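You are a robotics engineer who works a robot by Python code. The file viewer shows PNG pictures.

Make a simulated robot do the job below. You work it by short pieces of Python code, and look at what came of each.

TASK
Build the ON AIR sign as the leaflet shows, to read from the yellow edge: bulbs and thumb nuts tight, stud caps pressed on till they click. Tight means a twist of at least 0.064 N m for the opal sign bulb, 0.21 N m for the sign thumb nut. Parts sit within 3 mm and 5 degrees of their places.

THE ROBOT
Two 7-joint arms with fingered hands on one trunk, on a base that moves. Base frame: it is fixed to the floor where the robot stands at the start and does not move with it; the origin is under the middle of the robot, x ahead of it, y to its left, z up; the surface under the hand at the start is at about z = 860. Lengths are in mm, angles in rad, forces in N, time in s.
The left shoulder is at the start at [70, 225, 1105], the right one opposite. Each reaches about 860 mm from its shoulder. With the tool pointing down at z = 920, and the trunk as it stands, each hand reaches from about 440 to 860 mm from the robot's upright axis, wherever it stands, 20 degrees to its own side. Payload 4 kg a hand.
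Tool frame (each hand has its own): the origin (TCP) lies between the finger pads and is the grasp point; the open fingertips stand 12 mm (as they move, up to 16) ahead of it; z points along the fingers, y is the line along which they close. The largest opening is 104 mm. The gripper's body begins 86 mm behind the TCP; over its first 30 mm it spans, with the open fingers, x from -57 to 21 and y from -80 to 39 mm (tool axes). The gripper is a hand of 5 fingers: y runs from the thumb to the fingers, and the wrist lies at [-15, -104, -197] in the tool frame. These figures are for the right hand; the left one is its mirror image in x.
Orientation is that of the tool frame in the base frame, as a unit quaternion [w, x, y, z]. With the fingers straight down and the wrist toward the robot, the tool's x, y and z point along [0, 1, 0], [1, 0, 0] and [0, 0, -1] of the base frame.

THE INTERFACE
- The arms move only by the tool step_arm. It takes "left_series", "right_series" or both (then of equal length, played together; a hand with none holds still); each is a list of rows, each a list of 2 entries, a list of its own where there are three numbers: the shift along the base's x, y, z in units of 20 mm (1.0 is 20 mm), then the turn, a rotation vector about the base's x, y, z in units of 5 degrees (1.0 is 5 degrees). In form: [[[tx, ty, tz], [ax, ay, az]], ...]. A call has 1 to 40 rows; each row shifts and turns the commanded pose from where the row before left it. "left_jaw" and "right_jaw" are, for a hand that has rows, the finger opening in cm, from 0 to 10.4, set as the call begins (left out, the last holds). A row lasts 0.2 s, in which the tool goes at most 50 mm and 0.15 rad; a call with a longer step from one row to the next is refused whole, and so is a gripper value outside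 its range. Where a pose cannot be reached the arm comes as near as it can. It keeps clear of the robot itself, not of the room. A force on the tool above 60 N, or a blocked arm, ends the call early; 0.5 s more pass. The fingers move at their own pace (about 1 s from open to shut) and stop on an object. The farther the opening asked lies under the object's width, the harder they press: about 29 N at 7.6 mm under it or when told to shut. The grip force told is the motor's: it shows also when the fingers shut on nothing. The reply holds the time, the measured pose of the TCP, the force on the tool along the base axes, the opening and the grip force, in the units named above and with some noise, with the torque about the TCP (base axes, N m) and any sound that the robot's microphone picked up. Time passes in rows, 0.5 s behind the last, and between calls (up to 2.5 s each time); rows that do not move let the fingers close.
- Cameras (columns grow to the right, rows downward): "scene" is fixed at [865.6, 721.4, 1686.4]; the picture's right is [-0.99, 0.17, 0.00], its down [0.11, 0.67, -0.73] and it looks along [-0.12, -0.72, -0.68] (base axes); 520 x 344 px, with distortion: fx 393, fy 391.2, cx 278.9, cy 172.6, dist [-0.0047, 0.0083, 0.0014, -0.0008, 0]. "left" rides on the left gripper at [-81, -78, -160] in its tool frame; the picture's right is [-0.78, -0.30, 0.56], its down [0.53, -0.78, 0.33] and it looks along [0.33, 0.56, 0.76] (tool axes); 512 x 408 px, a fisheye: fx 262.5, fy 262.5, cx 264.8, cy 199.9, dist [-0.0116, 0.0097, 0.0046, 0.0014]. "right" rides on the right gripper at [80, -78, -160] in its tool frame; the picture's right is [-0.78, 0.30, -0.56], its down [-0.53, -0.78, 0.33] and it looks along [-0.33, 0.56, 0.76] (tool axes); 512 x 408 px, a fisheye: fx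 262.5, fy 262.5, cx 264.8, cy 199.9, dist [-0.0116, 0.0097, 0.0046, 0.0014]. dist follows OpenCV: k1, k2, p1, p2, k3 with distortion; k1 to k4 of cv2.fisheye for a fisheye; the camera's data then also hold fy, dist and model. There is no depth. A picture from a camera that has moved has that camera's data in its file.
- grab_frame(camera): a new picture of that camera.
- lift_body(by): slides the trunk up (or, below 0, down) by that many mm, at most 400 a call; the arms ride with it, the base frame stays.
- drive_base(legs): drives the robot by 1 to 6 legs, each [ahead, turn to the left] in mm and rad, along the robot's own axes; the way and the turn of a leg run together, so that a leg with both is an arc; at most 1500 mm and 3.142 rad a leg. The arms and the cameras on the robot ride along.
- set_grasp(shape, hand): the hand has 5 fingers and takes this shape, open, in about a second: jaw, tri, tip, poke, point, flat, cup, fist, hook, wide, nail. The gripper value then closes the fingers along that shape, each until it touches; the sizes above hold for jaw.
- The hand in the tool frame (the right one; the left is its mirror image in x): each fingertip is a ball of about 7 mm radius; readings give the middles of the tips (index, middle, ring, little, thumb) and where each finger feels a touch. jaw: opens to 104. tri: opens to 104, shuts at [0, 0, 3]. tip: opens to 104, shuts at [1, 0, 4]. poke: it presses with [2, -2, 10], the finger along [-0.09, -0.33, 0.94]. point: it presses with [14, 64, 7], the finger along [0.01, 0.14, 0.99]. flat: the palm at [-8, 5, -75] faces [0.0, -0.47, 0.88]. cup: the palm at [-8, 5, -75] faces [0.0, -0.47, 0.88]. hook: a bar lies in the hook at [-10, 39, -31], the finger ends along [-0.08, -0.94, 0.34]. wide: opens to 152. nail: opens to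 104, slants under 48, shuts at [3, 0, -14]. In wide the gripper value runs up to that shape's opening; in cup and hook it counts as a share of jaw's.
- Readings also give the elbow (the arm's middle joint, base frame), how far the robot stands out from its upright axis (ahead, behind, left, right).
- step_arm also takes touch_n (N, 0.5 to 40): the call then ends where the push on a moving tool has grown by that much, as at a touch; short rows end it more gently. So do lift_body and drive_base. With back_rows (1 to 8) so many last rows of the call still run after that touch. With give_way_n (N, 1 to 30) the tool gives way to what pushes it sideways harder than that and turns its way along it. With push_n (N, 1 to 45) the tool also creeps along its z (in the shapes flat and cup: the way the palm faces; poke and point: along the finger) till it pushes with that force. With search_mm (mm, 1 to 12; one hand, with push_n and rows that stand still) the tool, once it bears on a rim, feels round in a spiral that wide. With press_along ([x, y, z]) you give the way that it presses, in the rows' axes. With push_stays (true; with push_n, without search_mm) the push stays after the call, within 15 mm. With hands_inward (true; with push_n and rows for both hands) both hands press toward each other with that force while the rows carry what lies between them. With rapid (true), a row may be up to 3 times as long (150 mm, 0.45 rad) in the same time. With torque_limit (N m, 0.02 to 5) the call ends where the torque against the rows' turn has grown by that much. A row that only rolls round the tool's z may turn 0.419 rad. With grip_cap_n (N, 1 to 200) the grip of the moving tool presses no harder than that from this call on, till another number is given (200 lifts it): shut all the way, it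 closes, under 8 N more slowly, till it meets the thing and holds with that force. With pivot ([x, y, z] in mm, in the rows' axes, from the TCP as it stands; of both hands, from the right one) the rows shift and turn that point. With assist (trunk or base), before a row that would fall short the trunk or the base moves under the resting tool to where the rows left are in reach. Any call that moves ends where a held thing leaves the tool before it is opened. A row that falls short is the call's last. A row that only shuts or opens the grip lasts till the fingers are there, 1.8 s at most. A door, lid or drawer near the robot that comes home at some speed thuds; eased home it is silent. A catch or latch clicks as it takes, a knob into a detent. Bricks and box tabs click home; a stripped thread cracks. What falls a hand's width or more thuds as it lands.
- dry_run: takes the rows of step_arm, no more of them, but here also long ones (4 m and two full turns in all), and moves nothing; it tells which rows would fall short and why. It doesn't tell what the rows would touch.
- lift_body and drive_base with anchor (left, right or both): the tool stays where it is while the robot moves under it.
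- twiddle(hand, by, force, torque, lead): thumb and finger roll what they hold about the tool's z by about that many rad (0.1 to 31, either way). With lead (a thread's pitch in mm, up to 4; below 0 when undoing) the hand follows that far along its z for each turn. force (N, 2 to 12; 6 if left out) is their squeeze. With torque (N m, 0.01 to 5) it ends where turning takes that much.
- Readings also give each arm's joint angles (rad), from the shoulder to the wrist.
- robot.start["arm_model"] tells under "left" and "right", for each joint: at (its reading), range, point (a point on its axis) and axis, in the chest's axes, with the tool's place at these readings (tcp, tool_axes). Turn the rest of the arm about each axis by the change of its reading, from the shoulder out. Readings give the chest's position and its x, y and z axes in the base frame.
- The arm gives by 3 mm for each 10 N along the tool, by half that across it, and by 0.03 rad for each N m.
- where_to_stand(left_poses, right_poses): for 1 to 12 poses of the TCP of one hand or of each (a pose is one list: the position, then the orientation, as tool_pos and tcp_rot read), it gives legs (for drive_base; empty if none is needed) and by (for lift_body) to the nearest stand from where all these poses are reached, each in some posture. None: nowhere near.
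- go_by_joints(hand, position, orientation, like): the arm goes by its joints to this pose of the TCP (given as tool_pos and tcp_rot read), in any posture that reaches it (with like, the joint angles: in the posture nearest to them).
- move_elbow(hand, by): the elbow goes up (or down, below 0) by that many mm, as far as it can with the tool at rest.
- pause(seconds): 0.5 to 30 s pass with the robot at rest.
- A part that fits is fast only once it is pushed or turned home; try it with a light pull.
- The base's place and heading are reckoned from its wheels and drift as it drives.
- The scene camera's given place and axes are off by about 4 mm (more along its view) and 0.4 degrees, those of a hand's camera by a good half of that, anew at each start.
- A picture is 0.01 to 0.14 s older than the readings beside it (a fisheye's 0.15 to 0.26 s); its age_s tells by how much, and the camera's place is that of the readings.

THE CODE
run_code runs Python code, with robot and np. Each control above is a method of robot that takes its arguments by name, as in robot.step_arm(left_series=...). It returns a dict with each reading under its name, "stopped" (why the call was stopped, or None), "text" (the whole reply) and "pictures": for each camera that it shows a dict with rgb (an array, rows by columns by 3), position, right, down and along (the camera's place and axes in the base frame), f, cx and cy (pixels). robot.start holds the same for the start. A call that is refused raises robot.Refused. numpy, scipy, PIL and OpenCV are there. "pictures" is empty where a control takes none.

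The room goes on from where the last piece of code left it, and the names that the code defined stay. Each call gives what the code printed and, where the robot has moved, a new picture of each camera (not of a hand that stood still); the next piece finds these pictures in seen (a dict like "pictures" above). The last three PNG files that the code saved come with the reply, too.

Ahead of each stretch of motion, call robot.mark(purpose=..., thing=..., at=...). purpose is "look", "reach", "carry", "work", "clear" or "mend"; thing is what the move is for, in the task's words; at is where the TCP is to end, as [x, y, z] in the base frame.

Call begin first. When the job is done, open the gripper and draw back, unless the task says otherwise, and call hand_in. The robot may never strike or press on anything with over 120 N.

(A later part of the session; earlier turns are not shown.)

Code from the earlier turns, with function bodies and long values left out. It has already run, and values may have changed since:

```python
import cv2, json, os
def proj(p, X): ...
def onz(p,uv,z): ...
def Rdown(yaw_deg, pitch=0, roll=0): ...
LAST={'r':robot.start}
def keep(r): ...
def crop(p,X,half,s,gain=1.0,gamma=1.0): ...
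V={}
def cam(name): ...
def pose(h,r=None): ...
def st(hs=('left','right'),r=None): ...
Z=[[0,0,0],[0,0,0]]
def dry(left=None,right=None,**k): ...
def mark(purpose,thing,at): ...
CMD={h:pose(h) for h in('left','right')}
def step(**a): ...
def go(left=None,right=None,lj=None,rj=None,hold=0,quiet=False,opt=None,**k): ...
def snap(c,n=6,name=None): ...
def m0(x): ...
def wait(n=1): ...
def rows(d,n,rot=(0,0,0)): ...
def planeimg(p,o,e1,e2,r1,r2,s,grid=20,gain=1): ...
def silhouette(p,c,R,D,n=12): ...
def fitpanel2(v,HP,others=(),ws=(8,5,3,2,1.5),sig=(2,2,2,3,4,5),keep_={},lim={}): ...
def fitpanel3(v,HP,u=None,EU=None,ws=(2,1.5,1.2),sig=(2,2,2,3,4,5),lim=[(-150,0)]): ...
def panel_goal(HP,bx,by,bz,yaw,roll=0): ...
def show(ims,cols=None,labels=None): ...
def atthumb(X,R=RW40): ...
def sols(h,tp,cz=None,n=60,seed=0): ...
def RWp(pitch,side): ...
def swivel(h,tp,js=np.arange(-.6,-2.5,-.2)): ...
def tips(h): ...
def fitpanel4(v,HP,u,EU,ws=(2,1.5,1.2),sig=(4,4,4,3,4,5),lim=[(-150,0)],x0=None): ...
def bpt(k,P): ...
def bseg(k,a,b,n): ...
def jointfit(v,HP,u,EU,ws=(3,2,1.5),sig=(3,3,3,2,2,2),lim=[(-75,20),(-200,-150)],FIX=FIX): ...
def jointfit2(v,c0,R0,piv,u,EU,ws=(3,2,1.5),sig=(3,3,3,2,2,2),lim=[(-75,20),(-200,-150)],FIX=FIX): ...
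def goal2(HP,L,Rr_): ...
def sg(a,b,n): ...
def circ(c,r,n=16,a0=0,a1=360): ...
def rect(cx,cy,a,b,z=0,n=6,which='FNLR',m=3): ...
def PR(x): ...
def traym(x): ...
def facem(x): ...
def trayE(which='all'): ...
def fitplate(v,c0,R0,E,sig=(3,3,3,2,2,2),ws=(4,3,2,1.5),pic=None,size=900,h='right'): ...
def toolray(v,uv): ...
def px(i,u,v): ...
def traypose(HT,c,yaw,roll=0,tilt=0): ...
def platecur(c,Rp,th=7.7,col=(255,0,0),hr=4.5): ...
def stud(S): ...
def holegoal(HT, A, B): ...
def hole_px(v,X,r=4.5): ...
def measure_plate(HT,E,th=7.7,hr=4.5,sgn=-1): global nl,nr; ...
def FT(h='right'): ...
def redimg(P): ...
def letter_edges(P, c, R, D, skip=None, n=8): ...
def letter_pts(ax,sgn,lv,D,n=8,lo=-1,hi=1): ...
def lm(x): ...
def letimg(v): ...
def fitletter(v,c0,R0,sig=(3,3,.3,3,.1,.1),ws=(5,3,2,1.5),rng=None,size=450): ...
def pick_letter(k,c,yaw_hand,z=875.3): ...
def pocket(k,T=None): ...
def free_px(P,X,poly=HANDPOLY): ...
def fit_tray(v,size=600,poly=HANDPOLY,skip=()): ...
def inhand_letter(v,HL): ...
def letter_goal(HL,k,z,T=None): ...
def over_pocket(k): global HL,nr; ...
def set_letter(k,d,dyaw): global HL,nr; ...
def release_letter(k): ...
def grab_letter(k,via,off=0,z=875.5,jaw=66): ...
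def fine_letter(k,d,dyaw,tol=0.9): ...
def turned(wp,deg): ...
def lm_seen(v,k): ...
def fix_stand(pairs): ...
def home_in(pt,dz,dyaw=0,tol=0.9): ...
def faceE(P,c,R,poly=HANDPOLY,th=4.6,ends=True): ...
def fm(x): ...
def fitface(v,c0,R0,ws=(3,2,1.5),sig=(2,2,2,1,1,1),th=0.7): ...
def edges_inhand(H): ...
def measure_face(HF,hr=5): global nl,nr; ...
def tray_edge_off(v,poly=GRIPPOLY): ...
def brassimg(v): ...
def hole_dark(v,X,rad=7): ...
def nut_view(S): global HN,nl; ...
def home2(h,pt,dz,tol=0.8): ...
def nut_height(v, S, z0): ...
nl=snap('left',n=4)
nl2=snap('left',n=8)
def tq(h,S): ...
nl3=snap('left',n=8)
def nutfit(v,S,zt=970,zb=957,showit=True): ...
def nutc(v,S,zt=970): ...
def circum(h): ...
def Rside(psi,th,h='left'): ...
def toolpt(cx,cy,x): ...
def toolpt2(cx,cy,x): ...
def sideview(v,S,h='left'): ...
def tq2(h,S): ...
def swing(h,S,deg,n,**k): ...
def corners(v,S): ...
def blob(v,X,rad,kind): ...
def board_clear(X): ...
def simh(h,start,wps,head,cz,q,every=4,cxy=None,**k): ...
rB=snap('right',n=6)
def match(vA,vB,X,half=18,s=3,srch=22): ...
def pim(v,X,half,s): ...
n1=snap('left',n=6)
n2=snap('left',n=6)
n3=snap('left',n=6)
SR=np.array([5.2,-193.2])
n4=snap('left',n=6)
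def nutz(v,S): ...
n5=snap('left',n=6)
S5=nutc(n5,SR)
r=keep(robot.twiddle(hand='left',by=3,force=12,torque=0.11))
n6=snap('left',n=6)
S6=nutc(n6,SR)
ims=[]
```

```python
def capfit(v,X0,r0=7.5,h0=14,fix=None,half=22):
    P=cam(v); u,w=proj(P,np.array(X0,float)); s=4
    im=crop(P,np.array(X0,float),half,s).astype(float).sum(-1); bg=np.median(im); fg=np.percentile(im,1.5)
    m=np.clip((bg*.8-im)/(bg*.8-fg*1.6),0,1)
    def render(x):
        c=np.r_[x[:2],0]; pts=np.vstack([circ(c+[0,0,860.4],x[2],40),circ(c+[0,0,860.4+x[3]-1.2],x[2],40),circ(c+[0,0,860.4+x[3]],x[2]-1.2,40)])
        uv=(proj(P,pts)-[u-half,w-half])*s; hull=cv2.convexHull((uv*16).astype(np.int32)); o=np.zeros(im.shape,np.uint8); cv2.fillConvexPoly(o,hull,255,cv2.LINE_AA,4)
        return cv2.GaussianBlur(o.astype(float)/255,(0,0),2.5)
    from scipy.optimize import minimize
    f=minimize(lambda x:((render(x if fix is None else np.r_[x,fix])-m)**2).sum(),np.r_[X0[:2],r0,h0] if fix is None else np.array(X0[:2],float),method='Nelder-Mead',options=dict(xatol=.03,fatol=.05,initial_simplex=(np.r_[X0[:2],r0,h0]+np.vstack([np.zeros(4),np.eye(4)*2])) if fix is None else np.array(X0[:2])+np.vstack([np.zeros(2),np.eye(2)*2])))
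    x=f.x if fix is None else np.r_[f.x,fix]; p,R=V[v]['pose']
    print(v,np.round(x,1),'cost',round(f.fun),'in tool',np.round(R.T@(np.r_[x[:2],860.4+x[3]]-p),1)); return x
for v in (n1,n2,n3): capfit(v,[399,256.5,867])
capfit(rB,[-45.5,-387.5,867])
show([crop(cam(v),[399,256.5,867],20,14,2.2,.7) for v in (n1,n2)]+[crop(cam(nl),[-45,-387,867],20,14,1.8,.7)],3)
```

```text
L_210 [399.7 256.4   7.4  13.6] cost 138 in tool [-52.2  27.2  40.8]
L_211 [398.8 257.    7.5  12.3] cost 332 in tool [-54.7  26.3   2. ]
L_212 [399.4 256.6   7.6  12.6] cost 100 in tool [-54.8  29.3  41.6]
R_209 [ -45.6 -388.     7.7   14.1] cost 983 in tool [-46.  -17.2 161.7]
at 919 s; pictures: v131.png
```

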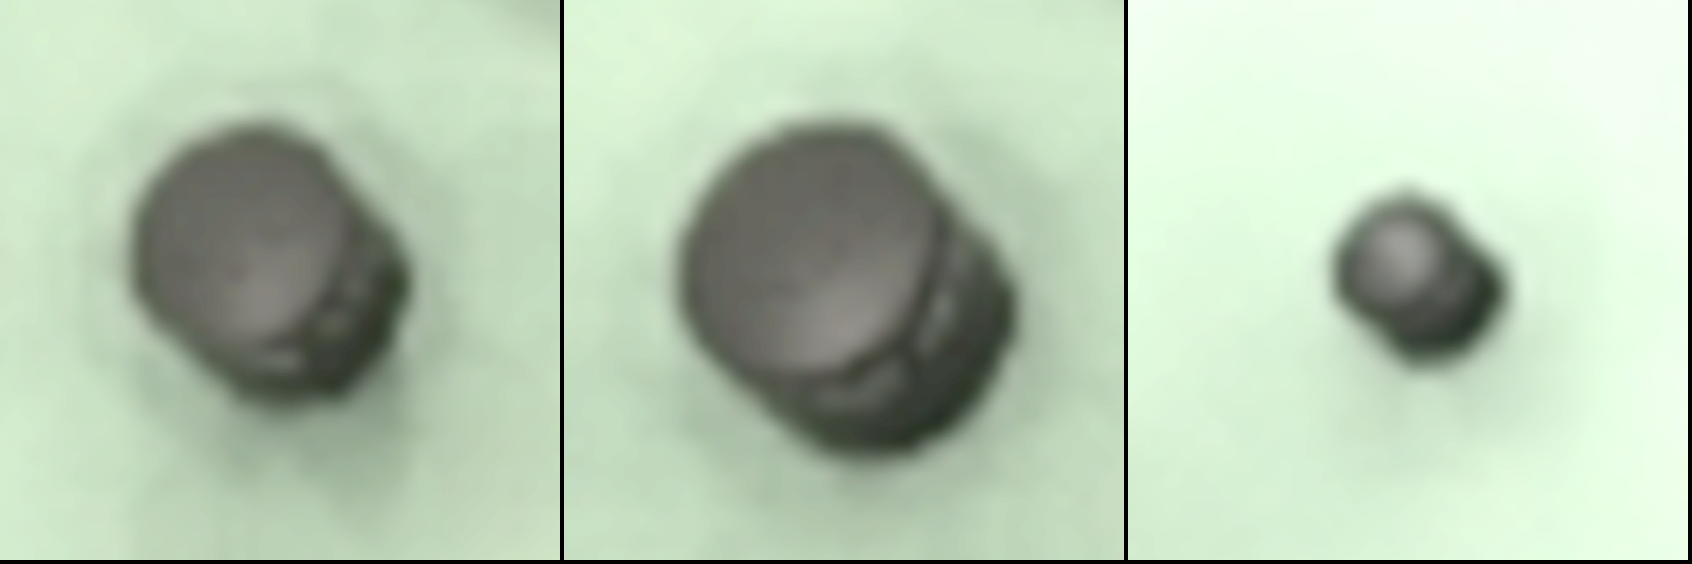

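```python
print('gusset',np.round(onz(cam(n1),np.array([372,107.]),862)),np.round(onz(cam(n1),np.array([425,123.]),862)),'plate corner',np.round(onz(cam(n1),np.array([325,165.]),862)))
C2=np.array([399.3,256.7,872.3]); Rc2=Rdown(-42)
p,R=pose('left'); CMD['left']=(np.r_[p[:2],968.],R)
wl=[(np.r_[p[:2],1012],R),(np.array([110,20,1045.]),Rdown(-82)),(np.array([175,300,1020.]),Rdown(-55)),(np.array([372,285,948.]),Rc2),(C2+[0,1,42],Rc2)]
SR=np.array([4.8,-194.]); Rgr=Rside(107,35,'right'); pgr=np.r_[SR,966.3]-3.8*Rgr[:,2]
wr=[(np.array([-35,-345,1032.]),Rside(170,70,'right')),(pgr-48*Rgr[:,2],Rgr)]
dry(left=wl+[(C2,Rc2)]); dry(right=wr+[(pgr,Rgr),(pgr,Rside(72,35,'right'))]); dry(left=wl,right=wr)
q=simh('left',CMD['left'],wl+[(C2,Rc2)],-21.5,1214,LAST['r']['left_joint angles'],every=3)
```

```text
gusset [422. 145. 862.] [361. 147. 862.] plate corner [436. 226. 862.]
26 rows: every row is in reach
left fingertips at the last pose, as now bent (base frame): [[1164.0, -77.0, 870.0], [1170.0, -53.0, 924.0], [1186.0, -46.0, 932.0], [1198.0, -44.0, 938.0], [1160.0, -34.0, 871.0]]
29 rows: every row is in reach
right fingertips at the last pose, as now bent (base frame): [[602.0, -189.0, 972.0], [593.0, -194.0, 959.0], [583.0, -201.0, 948.0], [565.0, -208.0, 943.0], [548.0, -110.0, 968.0]]
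25 rows: every row is in reach
left fingertips at the last pose, as now bent (base frame): [[1165.0, -76.0, 912.0], [1171.0, -52.0, 966.0], [1186.0, -46.0, 974.0], [1199.0, -44.0, 980.0], [1161.0, -33.0, 913.0]]
right fingertips at the last pose, as now bent (base frame): [[601.0, -201.0, 1000.0], [598.0, -210.0, 986.0], [594.0, -222.0, 975.0], [582.0, -238.0, 970.0], [512.0, -167.0, 996.0]]
0 [   4. -195.  980.] [ 1.33  0.94 -1.45  2.33  1.41 -0.97  0.02] 0.0 elb [  74.  214. 1166.] wr [  37.  -94. 1177.] board [287. 261. 394.]
3 [  35. -132. 1022.] [ 1.4   1.19 -1.36  2.36  1.64 -1.01 -0.13] 0.0 elb [  30.  280. 1194.] wr [  59.  -29. 1219.] board [326. 253. 393.]
6 [  82.  -37. 1036.] [ 1.39  1.5  -1.31  2.29  1.86 -1.04 -0.42] 0.0 elb [ -52.  343. 1212.] wr [  91.   68. 1233.] board [304. 219. 369.]
9 [ 120.   61. 1041.] [ 1.39  1.73 -1.32  2.14  2.01 -1.08 -0.67] 0.0 elb [-121.  371. 1225.] wr [ 113.  167. 1238.] board [287. 188. 347.]
12 [ 144.  165. 1032.] [ 1.38  1.89 -1.39  1.95  2.11 -1.1  -0.87] 0.0 elb [-171.  381. 1234.] wr [ 118.  267. 1229.] board [280. 163. 329.]
15 [ 168.  268. 1023.] [ 1.39  1.93 -1.44  1.68  2.17 -1.14 -1.03] 0.0 elb [-184.  382. 1235.] wr [ 125.  365. 1220.] board [297. 141. 314.]
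18 [255. 294. 991.] [ 1.37  1.7  -1.49  1.34  2.17 -1.07 -1.02] 0.0 elb [-109.  368. 1220.] wr [ 199.  383. 1188.] board [238.  74. 228.]
21 [355. 285. 953.] [ 1.34  1.37 -1.51  0.9   2.19 -1.03 -1.04] 0.0 elb [ -15.  319. 1196.] wr [ 289.  368. 1151.] board [160.  73. 122.]
24 [399. 257. 884.] [ 1.22  1.1  -1.49  0.55  2.3  -0.99 -1.19] 0.0 elb [  41.  261. 1158.] wr [ 332.  338. 1081.] board [105.  82.  44.]
25 [399. 257. 872.] [ 1.19  1.08 -1.48  0.52  2.32 -0.98 -1.22] 0.0 elb [  43.  256. 1151.] wr [ 332.  338. 1069.] board [104.  84.  38.]
at 919 s; pictures: scene
```

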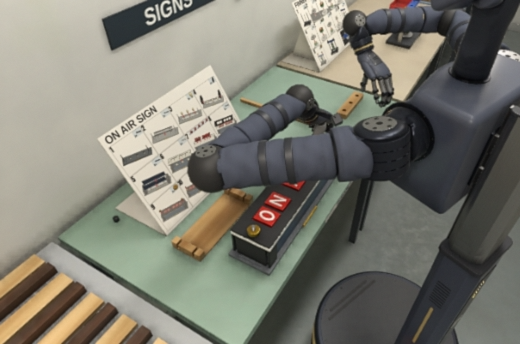

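```python
Rc2=Rdown(-46,0,2)
wl=[(np.r_[p[:2],1014],R),(np.array([110,20,1045.]),Rdown(-82)),(np.array([175,318,1020.]),Rdown(-57)),(np.array([378,305,950.]),Rc2),(C2+[0,1,42],Rc2)]
dry(left=wl+[(C2,Rc2)])
mark('reach','right thumb nut (right hand) and left stud cap (left hand)',pgr)
keep(robot.set_grasp(shape='tip',hand='right'))
r=go(left=wl,right=wr,lj=34,rj=46,hold=1)
r1=snap('right',n=6); Sr=nutc(r1,SR); c1=snap('left',n=6); x=capfit(c1,[399.3,256.7,867],fix=[7.5,12.7])
sideview(r1,Sr,'right')
```

```text
27 rows: every row is in reach
left fingertips at the last pose, as now bent (base frame): [[1163.0, -77.0, 870.0], [1169.0, -54.0, 924.0], [1184.0, -48.0, 932.0], [1197.0, -48.0, 939.0], [1162.0, -34.0, 871.0]]
left p [397.9 257.7 913.1] ypr [-46.1  -0.1   2. ] F [ 0.3  0.4 -0.3] T [ 0.    0.   -0.01] gap 33.3 grip 0.1 elb [  33.  274. 1172.] q [ 1.25  1.16 -1.45  0.65  2.22 -1.02 -1.19]
right p [  17.7 -234.4  996.8] ypr [16.8 -0.2 54.7] F [ 0.6 -0.   0.8] T [-0.01 -0.01  0.01] gap 46.3 grip 0.1 elb [-200. -649. 1237.] q [ 1.67  0.7  -2.1   2.06 -0.5   0.12  3.03]
  stopped: None | clock: 925.7 | left joints allow a turn about the tool's z of: [0.175, -0.524] | right joints allow a turn about the tool's z of: [0.698, -6.283] | chest z 1218.8
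nut [   4.3 -190.8] in tool [ 4.5 -0.1 52.7] n 42 rms 1.42
L_220 [398.7 256.7   7.5  12.7] cost 648 in tool [-1.5  1.4 40. ]
tips z [995.9 995.4] axis ahead of tips 42.1 toward index 0.8
at 926 s; pictures: scene, right, left, v132.png
```

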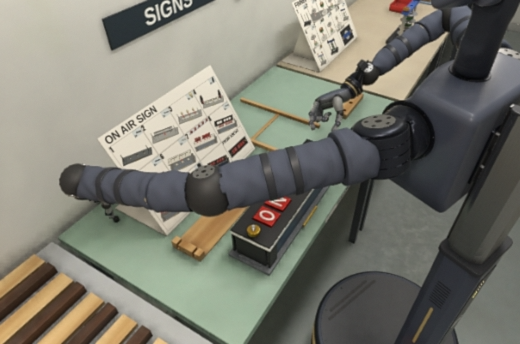

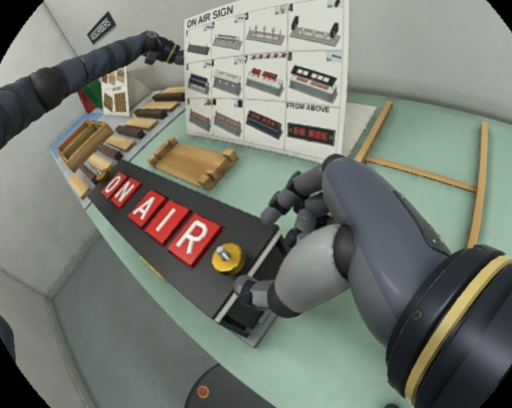

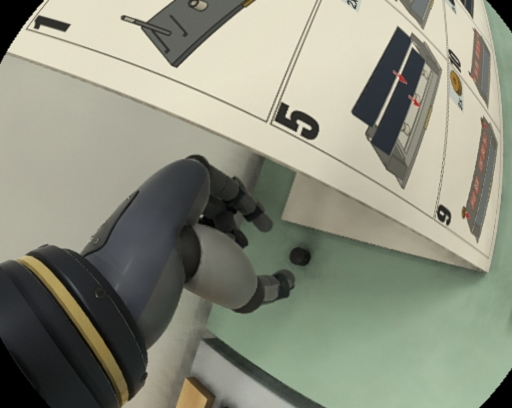

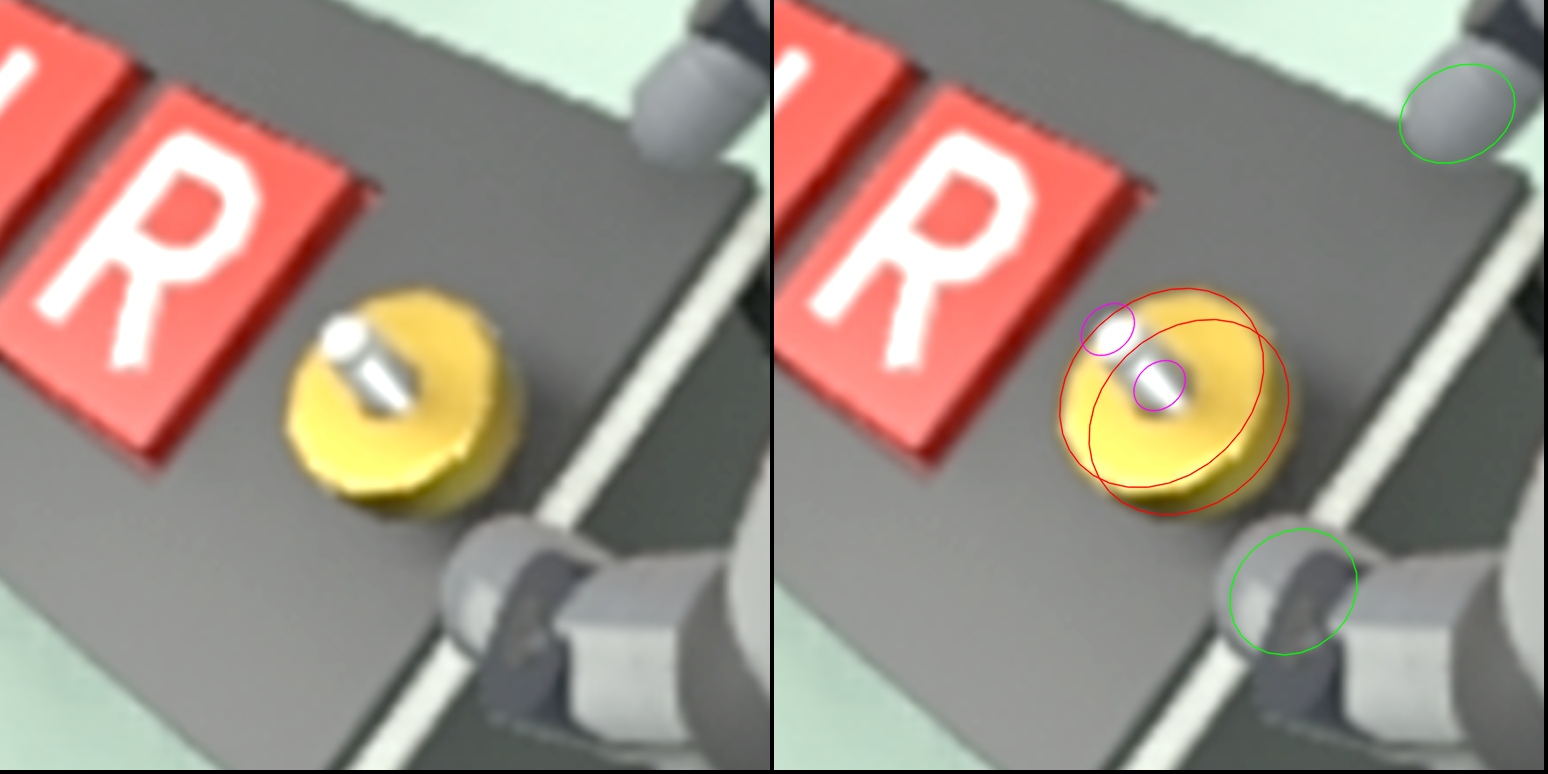

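```python
SRr=np.array([4.2,-191.4]); zt=Rgr[:,2]*[1,1,0]/np.cos(np.radians(35))
pgr=np.r_[SRr,966.0]-3.8*Rgr[:,2]-1.5*zt
mark('reach','right thumb nut',pgr)
d=pgr-CMD['right'][0]
r=step(right_series=rows(d*.8,4)+rows(d*.2,2)+[Z],touch_n=3,right_jaw=4.2); st('right')
r2=snap('right',n=6); Sr=nutc(r2,SRr); print(r['right_fingertips']); sideview(r2,Sr,'right')
```

```text
right p [   5.9 -195.5  968.4] ypr [16.8 -0.2 54.7] F [-0.7 -0.2  1.2] T [ 0.01  0.01 -0.02] gap 41.8 grip 0.1 elb [-168. -630. 1221.] q [ 1.62  0.59 -2.14  2.07 -0.49 -0.03  3.01]
  stopped: None | clock: 928.3 | right joints allow a turn about the tool's z of: [0.873, -6.283] | chest z 1218.8
nut [   4.  -191.9] in tool [ 3.6 -0.8  2.4] n 41 rms 0.26
[[0.0, 28.2, 3.4], [-9.0, -4.6, -47.0], [-25.7, -7.3, -54.1], [-36.1, -8.6, -62.4], [-0.2, -28.4, 2.9]]
tips z [966.3 966.7] axis ahead of tips 1.5 toward index -0.7
at 928 s; pictures: scene, right, v133.png
```

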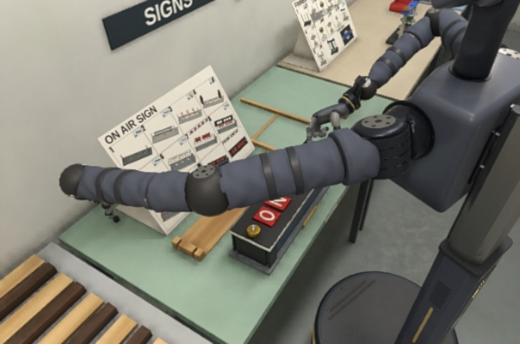

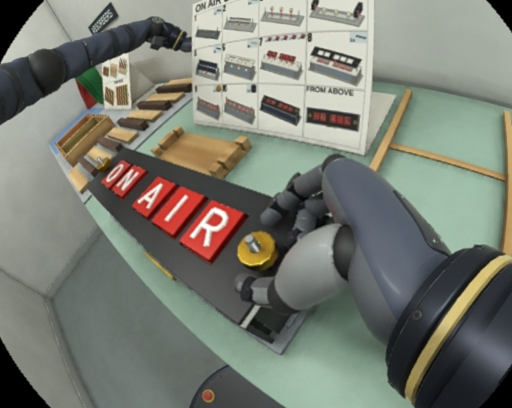

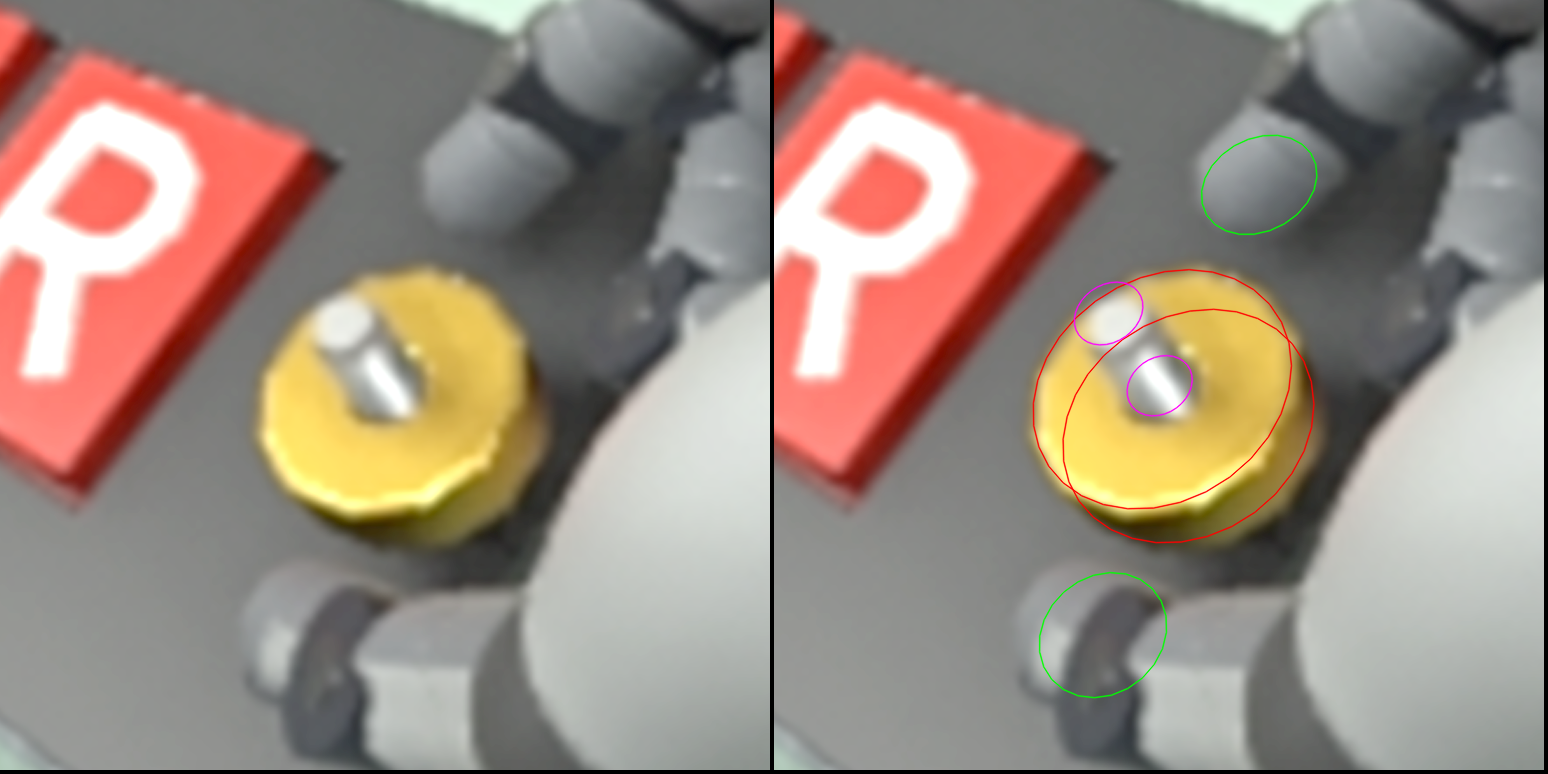

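```python
SRr=np.array([4.0,-192.0])
r=step(right_series=[Z]*3,right_jaw=0,grip_cap_n=200); tq2('right',SRr)
mark('work','right thumb nut',pgr)
def ahead(h,S):
    r=LAST['r']; p,R=pose(h); tp=np.array(r[h+'_fingertips']); m=p+R@((tp[0]+tp[4])/2); zt=R[:,2]*[1,1,0]; zt/=np.linalg.norm(zt); return (np.r_[S[:2],m[2]]-m)@zt
for i in range(3):
    r=swing('right',SRr,5,3); t=tq2('right',SRr)
    if t>0.235 or abs(ahead('right',SRr)-1)>4: break
r3=snap('right',n=4)
show([crop(cam(r3),np.r_[SRr,970],55,7,1.1,.8)],1)
```

```text
yaw 16.7 tips z 967.2 axis ahead 0.5 side 0.6 F along,side,up [-0.9  2.1  0.4] T [-0.02 -0.03  0.  ] T axis 0.006 (mid 0.004) gap 15.3 grip 28.5 
   tips [[0.8, 12.2, 4.2], [0.6, -19.1, 3.6]] touch [[1.3, 12.4, 4.9], None, None, None, [0.0, -18.2, 3.3]] None []
yaw 11.9 tips z 967.7 axis ahead 1.1 side 1.6 F along,side,up [-0.   1.6  2.1] T [0.   0.01 0.01] T axis 0.016 (mid 0.014) gap 11.9 grip 29.0 
   tips [[1.0, 14.3, 4.7], [-1.3, -17.3, 1.4]] touch [[0.7, 14.0, 5.0], None, None, None, [-0.8, -15.7, 1.9]] None []
yaw 7.0 tips z 969.3 axis ahead 2.9 side 1.1 F along,side,up [-4.2 -0.6  4.8] T [-0.02  0.04  0.02] T axis 0.020 (mid 0.017) gap 11.3 grip 29.3 
   tips [[1.3, 15.1, 5.8], [-1.4, -15.8, 2.2]] touch [[0.5, 14.5, 4.7], None, None, None, [-2.5, -14.2, 2.1]] None []
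yaw 2.2 tips z 968.8 axis ahead 3.8 side -0.1 F along,side,up [-12.6  -5.7  14. ] T [0.03 0.14 0.07] T axis 0.044 (mid 0.067) gap 11.4 grip 29.3 
   tips [[1.2, 16.8, 5.3], [-3.3, -15.0, 2.4]] touch None None []
at 933 s; pictures: scene, right, v134.png
```

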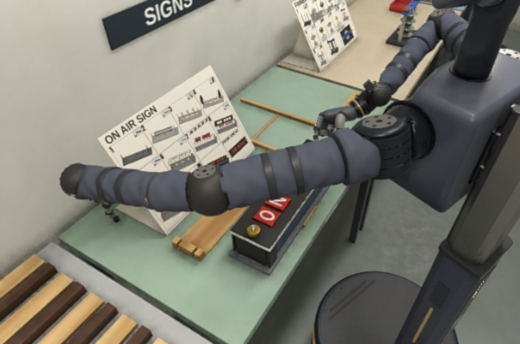

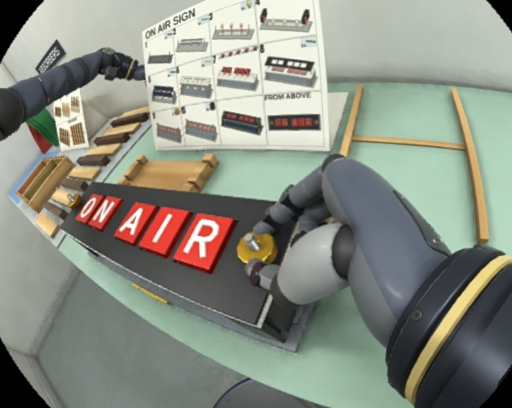

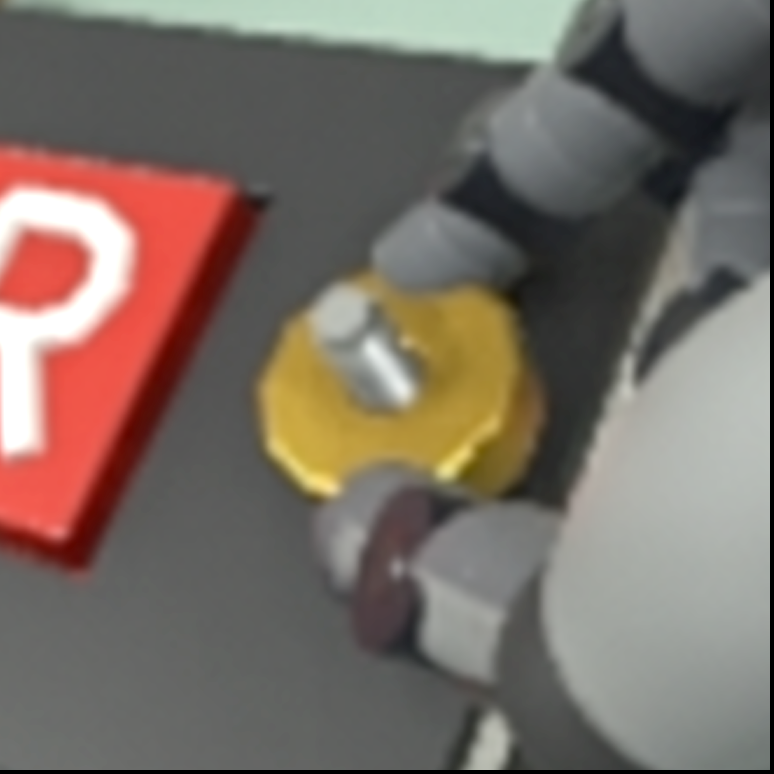

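```python
print(LAST['r']['text'])
show([planeimg(cam(v),[S_[0],S_[1],970],[1,0,0],[0,-1,0],(-22,22),(-22,22),13,grid=100,gain=g) for v,S_,g in ((n6,S6,1.5),(r2,SRr,1),(r3,SRr,1))],3)
```

```text
clock: 933.1
left_tool_pos: [1160.6, -58.1, 915.1]
left_tcp_rot: [0.0, 0.999, 0.033, 0.018]
left_contact_force: [0.8, 0.2, -1.3]
left_ft_torque: [-0.01, 0.01, -0.01]
left_finger_gap: 33.8
left_gripper_force: 0.1
left_shape: tip
left_fingertips: [[-1.4, 23.6, 4.2], [8.1, -4.2, -47.7], [25.6, -7.1, -55.2], [35.8, -8.1, -62.4], [0.6, -24.5, 2.5]]
left_joint angles: [1.253, 1.161, -1.452, 0.651, 2.225, -1.018, -1.192]
left_elbow: [894.8, 189.8, 1172.7]
right_tool_pos: [567.7, -151.5, 971.9]
right_tcp_rot: [-0.204, 0.798, 0.389, 0.413]
right_contact_force: [-12.2, -6.5, 14.0]
right_ft_torque: [0.11, 0.09, 0.07]
right_finger_gap: 11.4
right_gripper_force: 29.3
right_shape: tip
right_fingertips: [[1.2, 16.8, 5.3], [-9.1, -2.0, -58.0], [-24.7, -4.2, -65.4], [-37.2, -5.0, -69.8], [-3.3, -15.0, 2.4]]
right_joint angles: [1.58, 0.621, -2.136, 2.239, -0.152, -0.407, 2.737]
right_elbow: [147.2, -367.2, 1211.5]
right joints allow a turn about the tool's z of: [1.047, -6.283]
trunk travel left (down, up): [-714.0, 226.0]
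robot x, y, heading: [332.8, 126.1, -1.079]
stands out: [606.0, 270.0, 747.0, 481.0]
chest position: [335.1, 130.1, 1218.6]
chest axes: [[0.4743, -0.8804, 0.0005], [0.8804, 0.4743, 0.0012], [-0.0012, -0.0001, 1.0]]
at 933 s; pictures: v135.png
```

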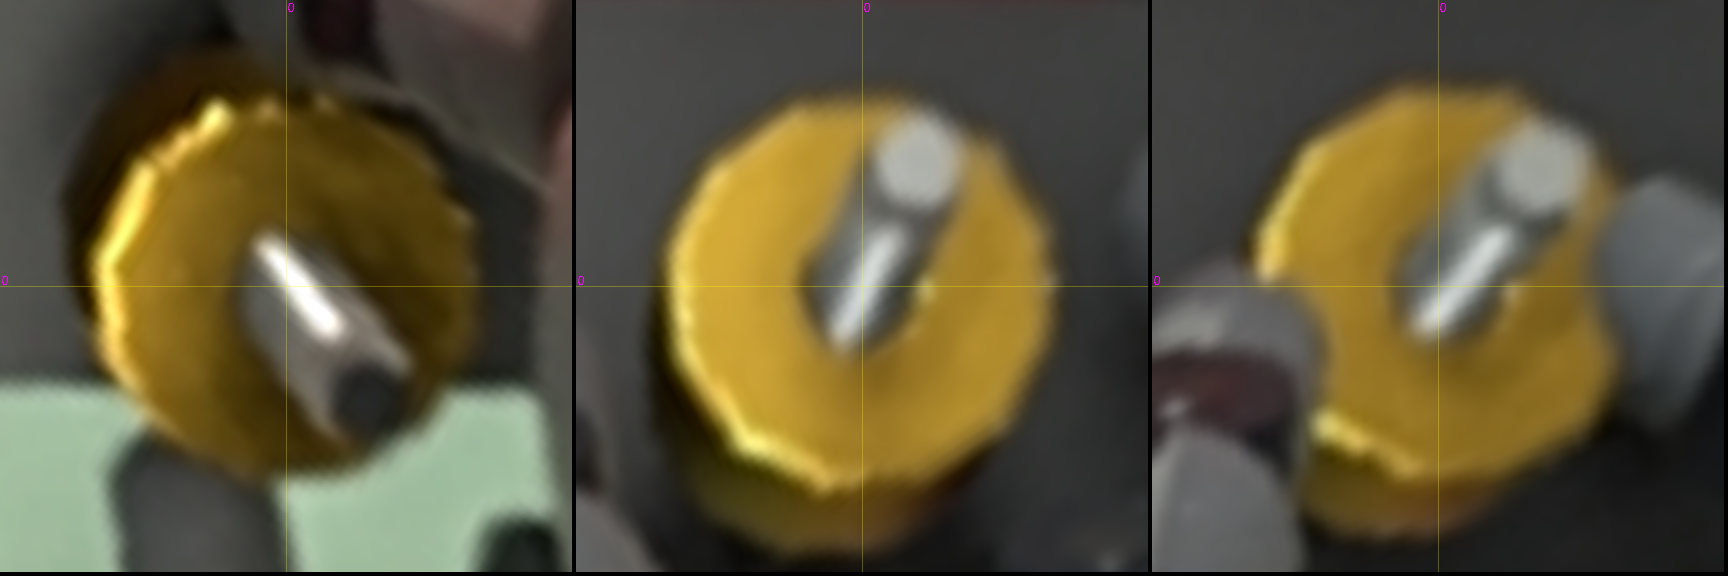

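```python
mark('mend','right thumb nut',pgr)
r=step(right_series=[Z]*2,right_jaw=4.0); tq2('right',SRr)
Rg2=Rside(102,35,'right'); zt=Rg2[:,2]*[1,1,0]/np.cos(np.radians(35)); pg2=np.r_[SRr,966.0]-3.8*Rg2[:,2]-1.0*zt
dry(right=[(pg2,Rg2),(pg2,Rside(60,35,'right'))])
r=go(right=[(pg2,Rg2)]); tq2('right',SRr)
r=step(right_series=rows([0,0,-5],5),touch_n=1.5); tq2('right',SRr)
r4=snap('right',n=6); Sr=nutc(r4,SRr); sideview(r4,Sr,'right')
```

```text
yaw 2.1 tips z 969.1 axis ahead 1.8 side -1.6 F along,side,up [-0.6 -0.1  0.4] T [-0.04  0.03  0.03] T axis 0.028 (mid 0.029) gap 41.2 grip 0.1 
   tips [[0.9, 26.7, 4.1], [-0.1, -27.3, 2.7]] touch None None []
9 rows: every row is in reach
right fingertips at the last pose, as now bent (base frame): [[584.0, -175.0, 967.0], [529.0, -162.0, 989.0], [512.0, -165.0, 981.0], [501.0, -167.0, 975.0], [564.0, -124.0, 967.0]]
right p [   5.  -196.3  970.4] ypr [12.  -0.2 55. ] F [-0.9 -0.3 -0.3] T [ 0.02 -0.01  0.02] gap 41.1 grip 0.1 elb [-180. -634. 1216.] q [ 1.59  0.61 -2.12  2.13 -0.12 -0.15  2.65]
  stopped: None | clock: 936.2 | right joints allow a turn about the tool's z of: [1.047, -6.283] | chest z 1216.3
yaw 12.0 tips z 968.5 axis ahead 1.4 side -0.5 F along,side,up [-0.2 -0.9 -0.3] T [ 0.02 -0.01  0.02] T axis 0.016 (mid 0.017) gap 41.1 grip 0.1 
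   tips [[0.4, 28.2, 4.5], [-0.1, -27.3, 2.7]] touch None None []
yaw 11.7 tips z 965.8 axis ahead 5.2 side -0.3 F along,side,up [-5.1  0.1 10.3] T [ 0.12 -0.12 -0.1 ] T axis -0.105 (mid -0.103) gap 41.4 grip 0.1 
   tips [[0.0, 26.8, 4.4], [0.7, -28.2, 2.6]] touch None None []
nut [   5.1 -193.7] in tool [ 5.7 -0.2  3.8] n 42 rms 2.5
tips z [965.1 966.5] axis ahead of tips 3.3 toward index 0.5
at 937 s; pictures: scene, right, v136.png
```

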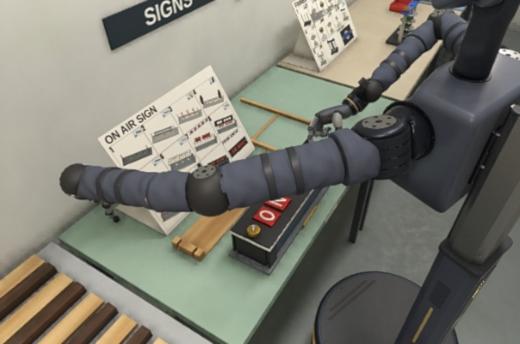

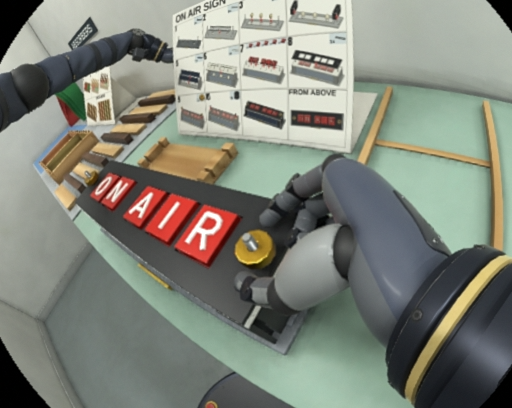

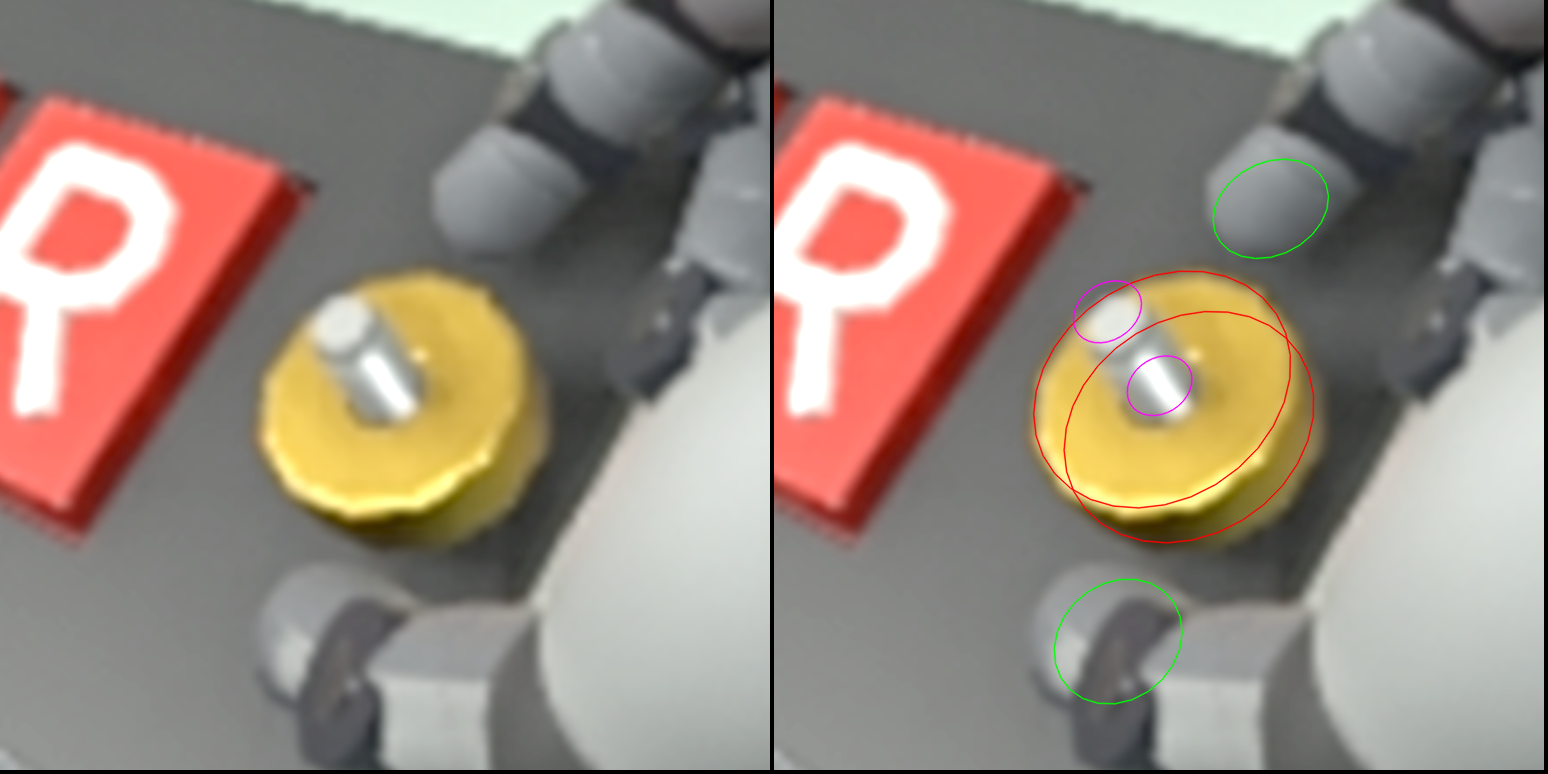

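```python
wait(); tq2('right',SRr); print(FT('right'), CMD['right'][0]-pose('right')[0], LAST['r']['right_fingertips'])
r5=snap('right',n=6); sc=snap('scene',n=6)
show([crop(cam(r5),np.r_[SRr,965]+[0,-15,0],70,6,1.2,.7),crop(cam(sc),np.r_[SRr,965],30,14,1.3,.7)],2)
```

```text
yaw 11.8 tips z 964.8 axis ahead 4.0 side -2.0 F along,side,up [-4.5  0.6  8.6] T [ 0.   -0.06  0.04] T axis 0.032 (mid 0.039) gap 41.5 grip 0.0 
   tips [[0.0, 26.8, 4.4], [0.7, -28.2, 2.6]] touch [[-3.7, 29.5, 11.0], None, None, None, [-3.7, -30.5, 11.8]] None []
(array([ 1.5, -4.3,  8.6]), array([ 0.  , -0.06,  0.04]), [-2.26, -4.66, 10.25]) [-3.2342864   2.37339358 -3.32040954] [[0.0, 26.8, 4.4], [-8.4, -4.5, -47.5], [-24.4, -6.4, -54.8], [-36.9, -8.1, -62.4], [0.7, -28.2, 2.6]]
at 938 s; pictures: scene, v137.png
```

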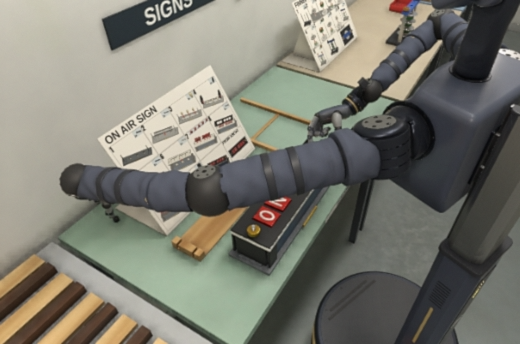

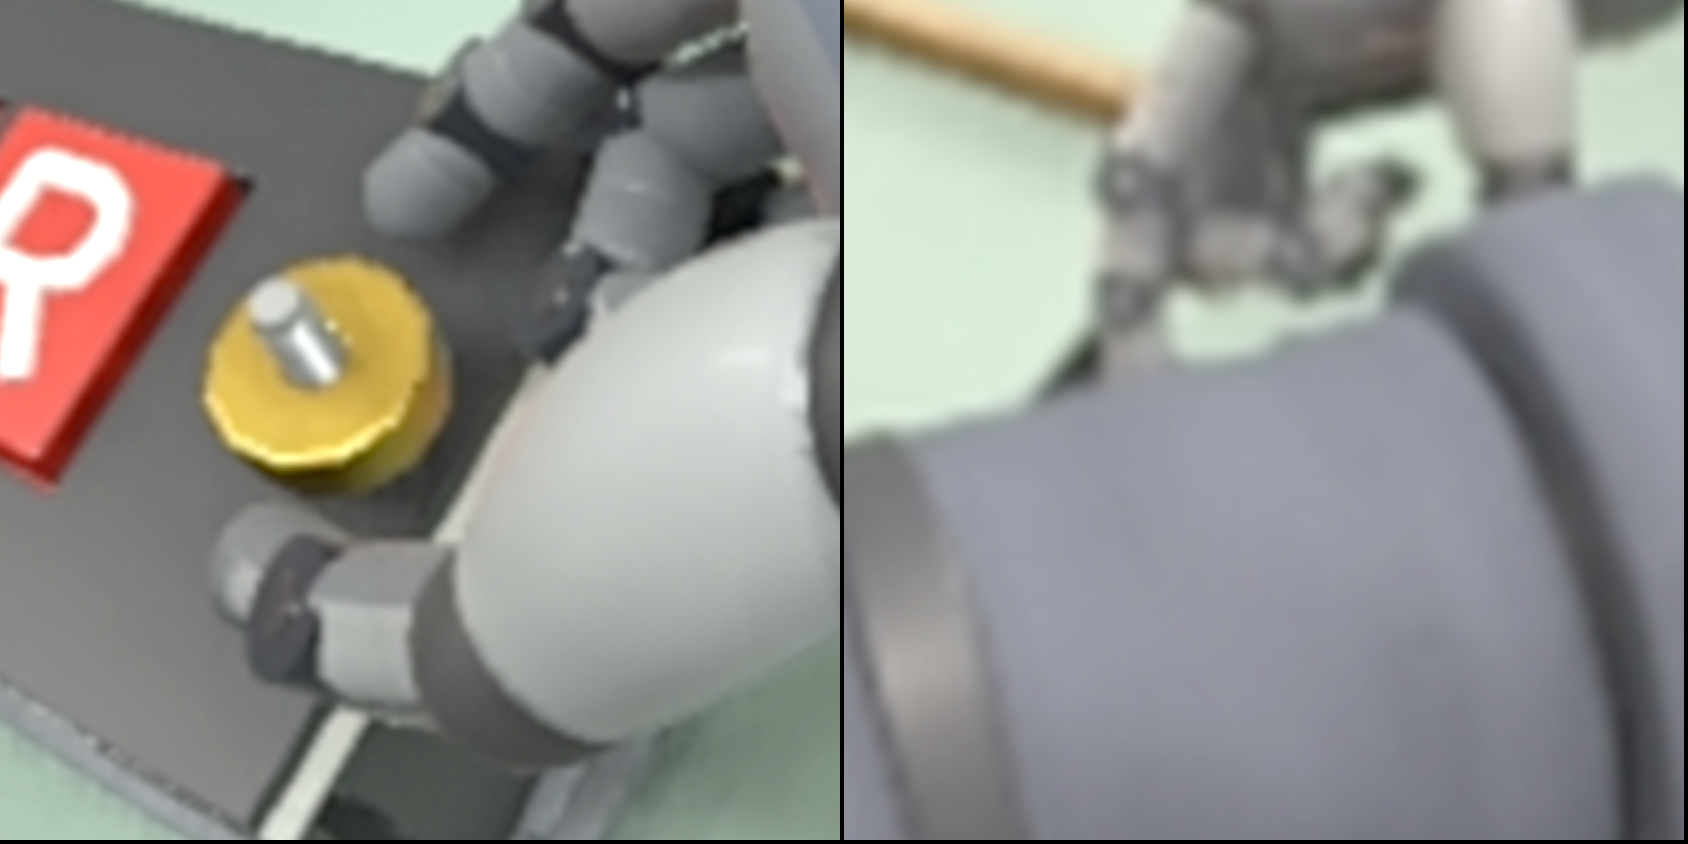

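```python
r=step(right_series=rows(zt*0.6+[0,0,4.2],2)+[Z]); tq2('right',SRr)
r=step(right_series=[Z]*3,right_jaw=0,grip_cap_n=21); tq2('right',SRr)
mark('work','right thumb nut',pg2)
for i in range(2):
    r=swing('right',SRr,5,3); t=tq2('right',SRr)
    if t>0.235 or abs(ahead('right',SRr)-1)>4: break
r6=snap('right',n=4)
show([crop(cam(r6),np.r_[SRr,970],55,7,1.1,.8),planeimg(cam(r6),[SRr[0],SRr[1],970],[1,0,0],[0,-1,0],(-22,22),(-22,22),17.5,grid=100)],2)
```

```text
yaw 11.9 tips z 967.5 axis ahead 0.1 side -1.2 F along,side,up [-1.2 -0.4  3.6] T [-0.02 -0.01 -0.01] T axis -0.013 (mid -0.012) gap 40.8 grip 0.0 
   tips [[0.0, 26.8, 4.4], [0.6, -28.1, 3.2]] touch None None []
yaw 11.5 tips z 966.8 axis ahead 5.9 side 0.8 F along,side,up [-2.3  2.6  1.4] T [-0.01  0.04  0.17] T axis 0.189 (mid 0.171) gap 15.3 grip 0.1 
   tips [[-0.5, 14.8, 4.8], [0.3, -20.7, 2.8]] touch [[0.1, 11.9, 5.4], None, None, None, [-0.4, -17.9, 4.7]] None []
yaw 6.4 tips z 968.5 axis ahead 14.1 side -1.0 F along,side,up [-19.8   2.4  10.2] T [-0.02  0.17  0.14] T axis 0.094 (mid 0.079) gap 7.2 grip 11.5 
   tips [[0.9, 7.4, 3.3], [-3.0, -13.9, 1.7]] touch [[3.0, 9.3, 9.5], None, None, None, [0.4, -15.5, 8.8]] None []
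at 941 s; pictures: scene, right, v138.png
```

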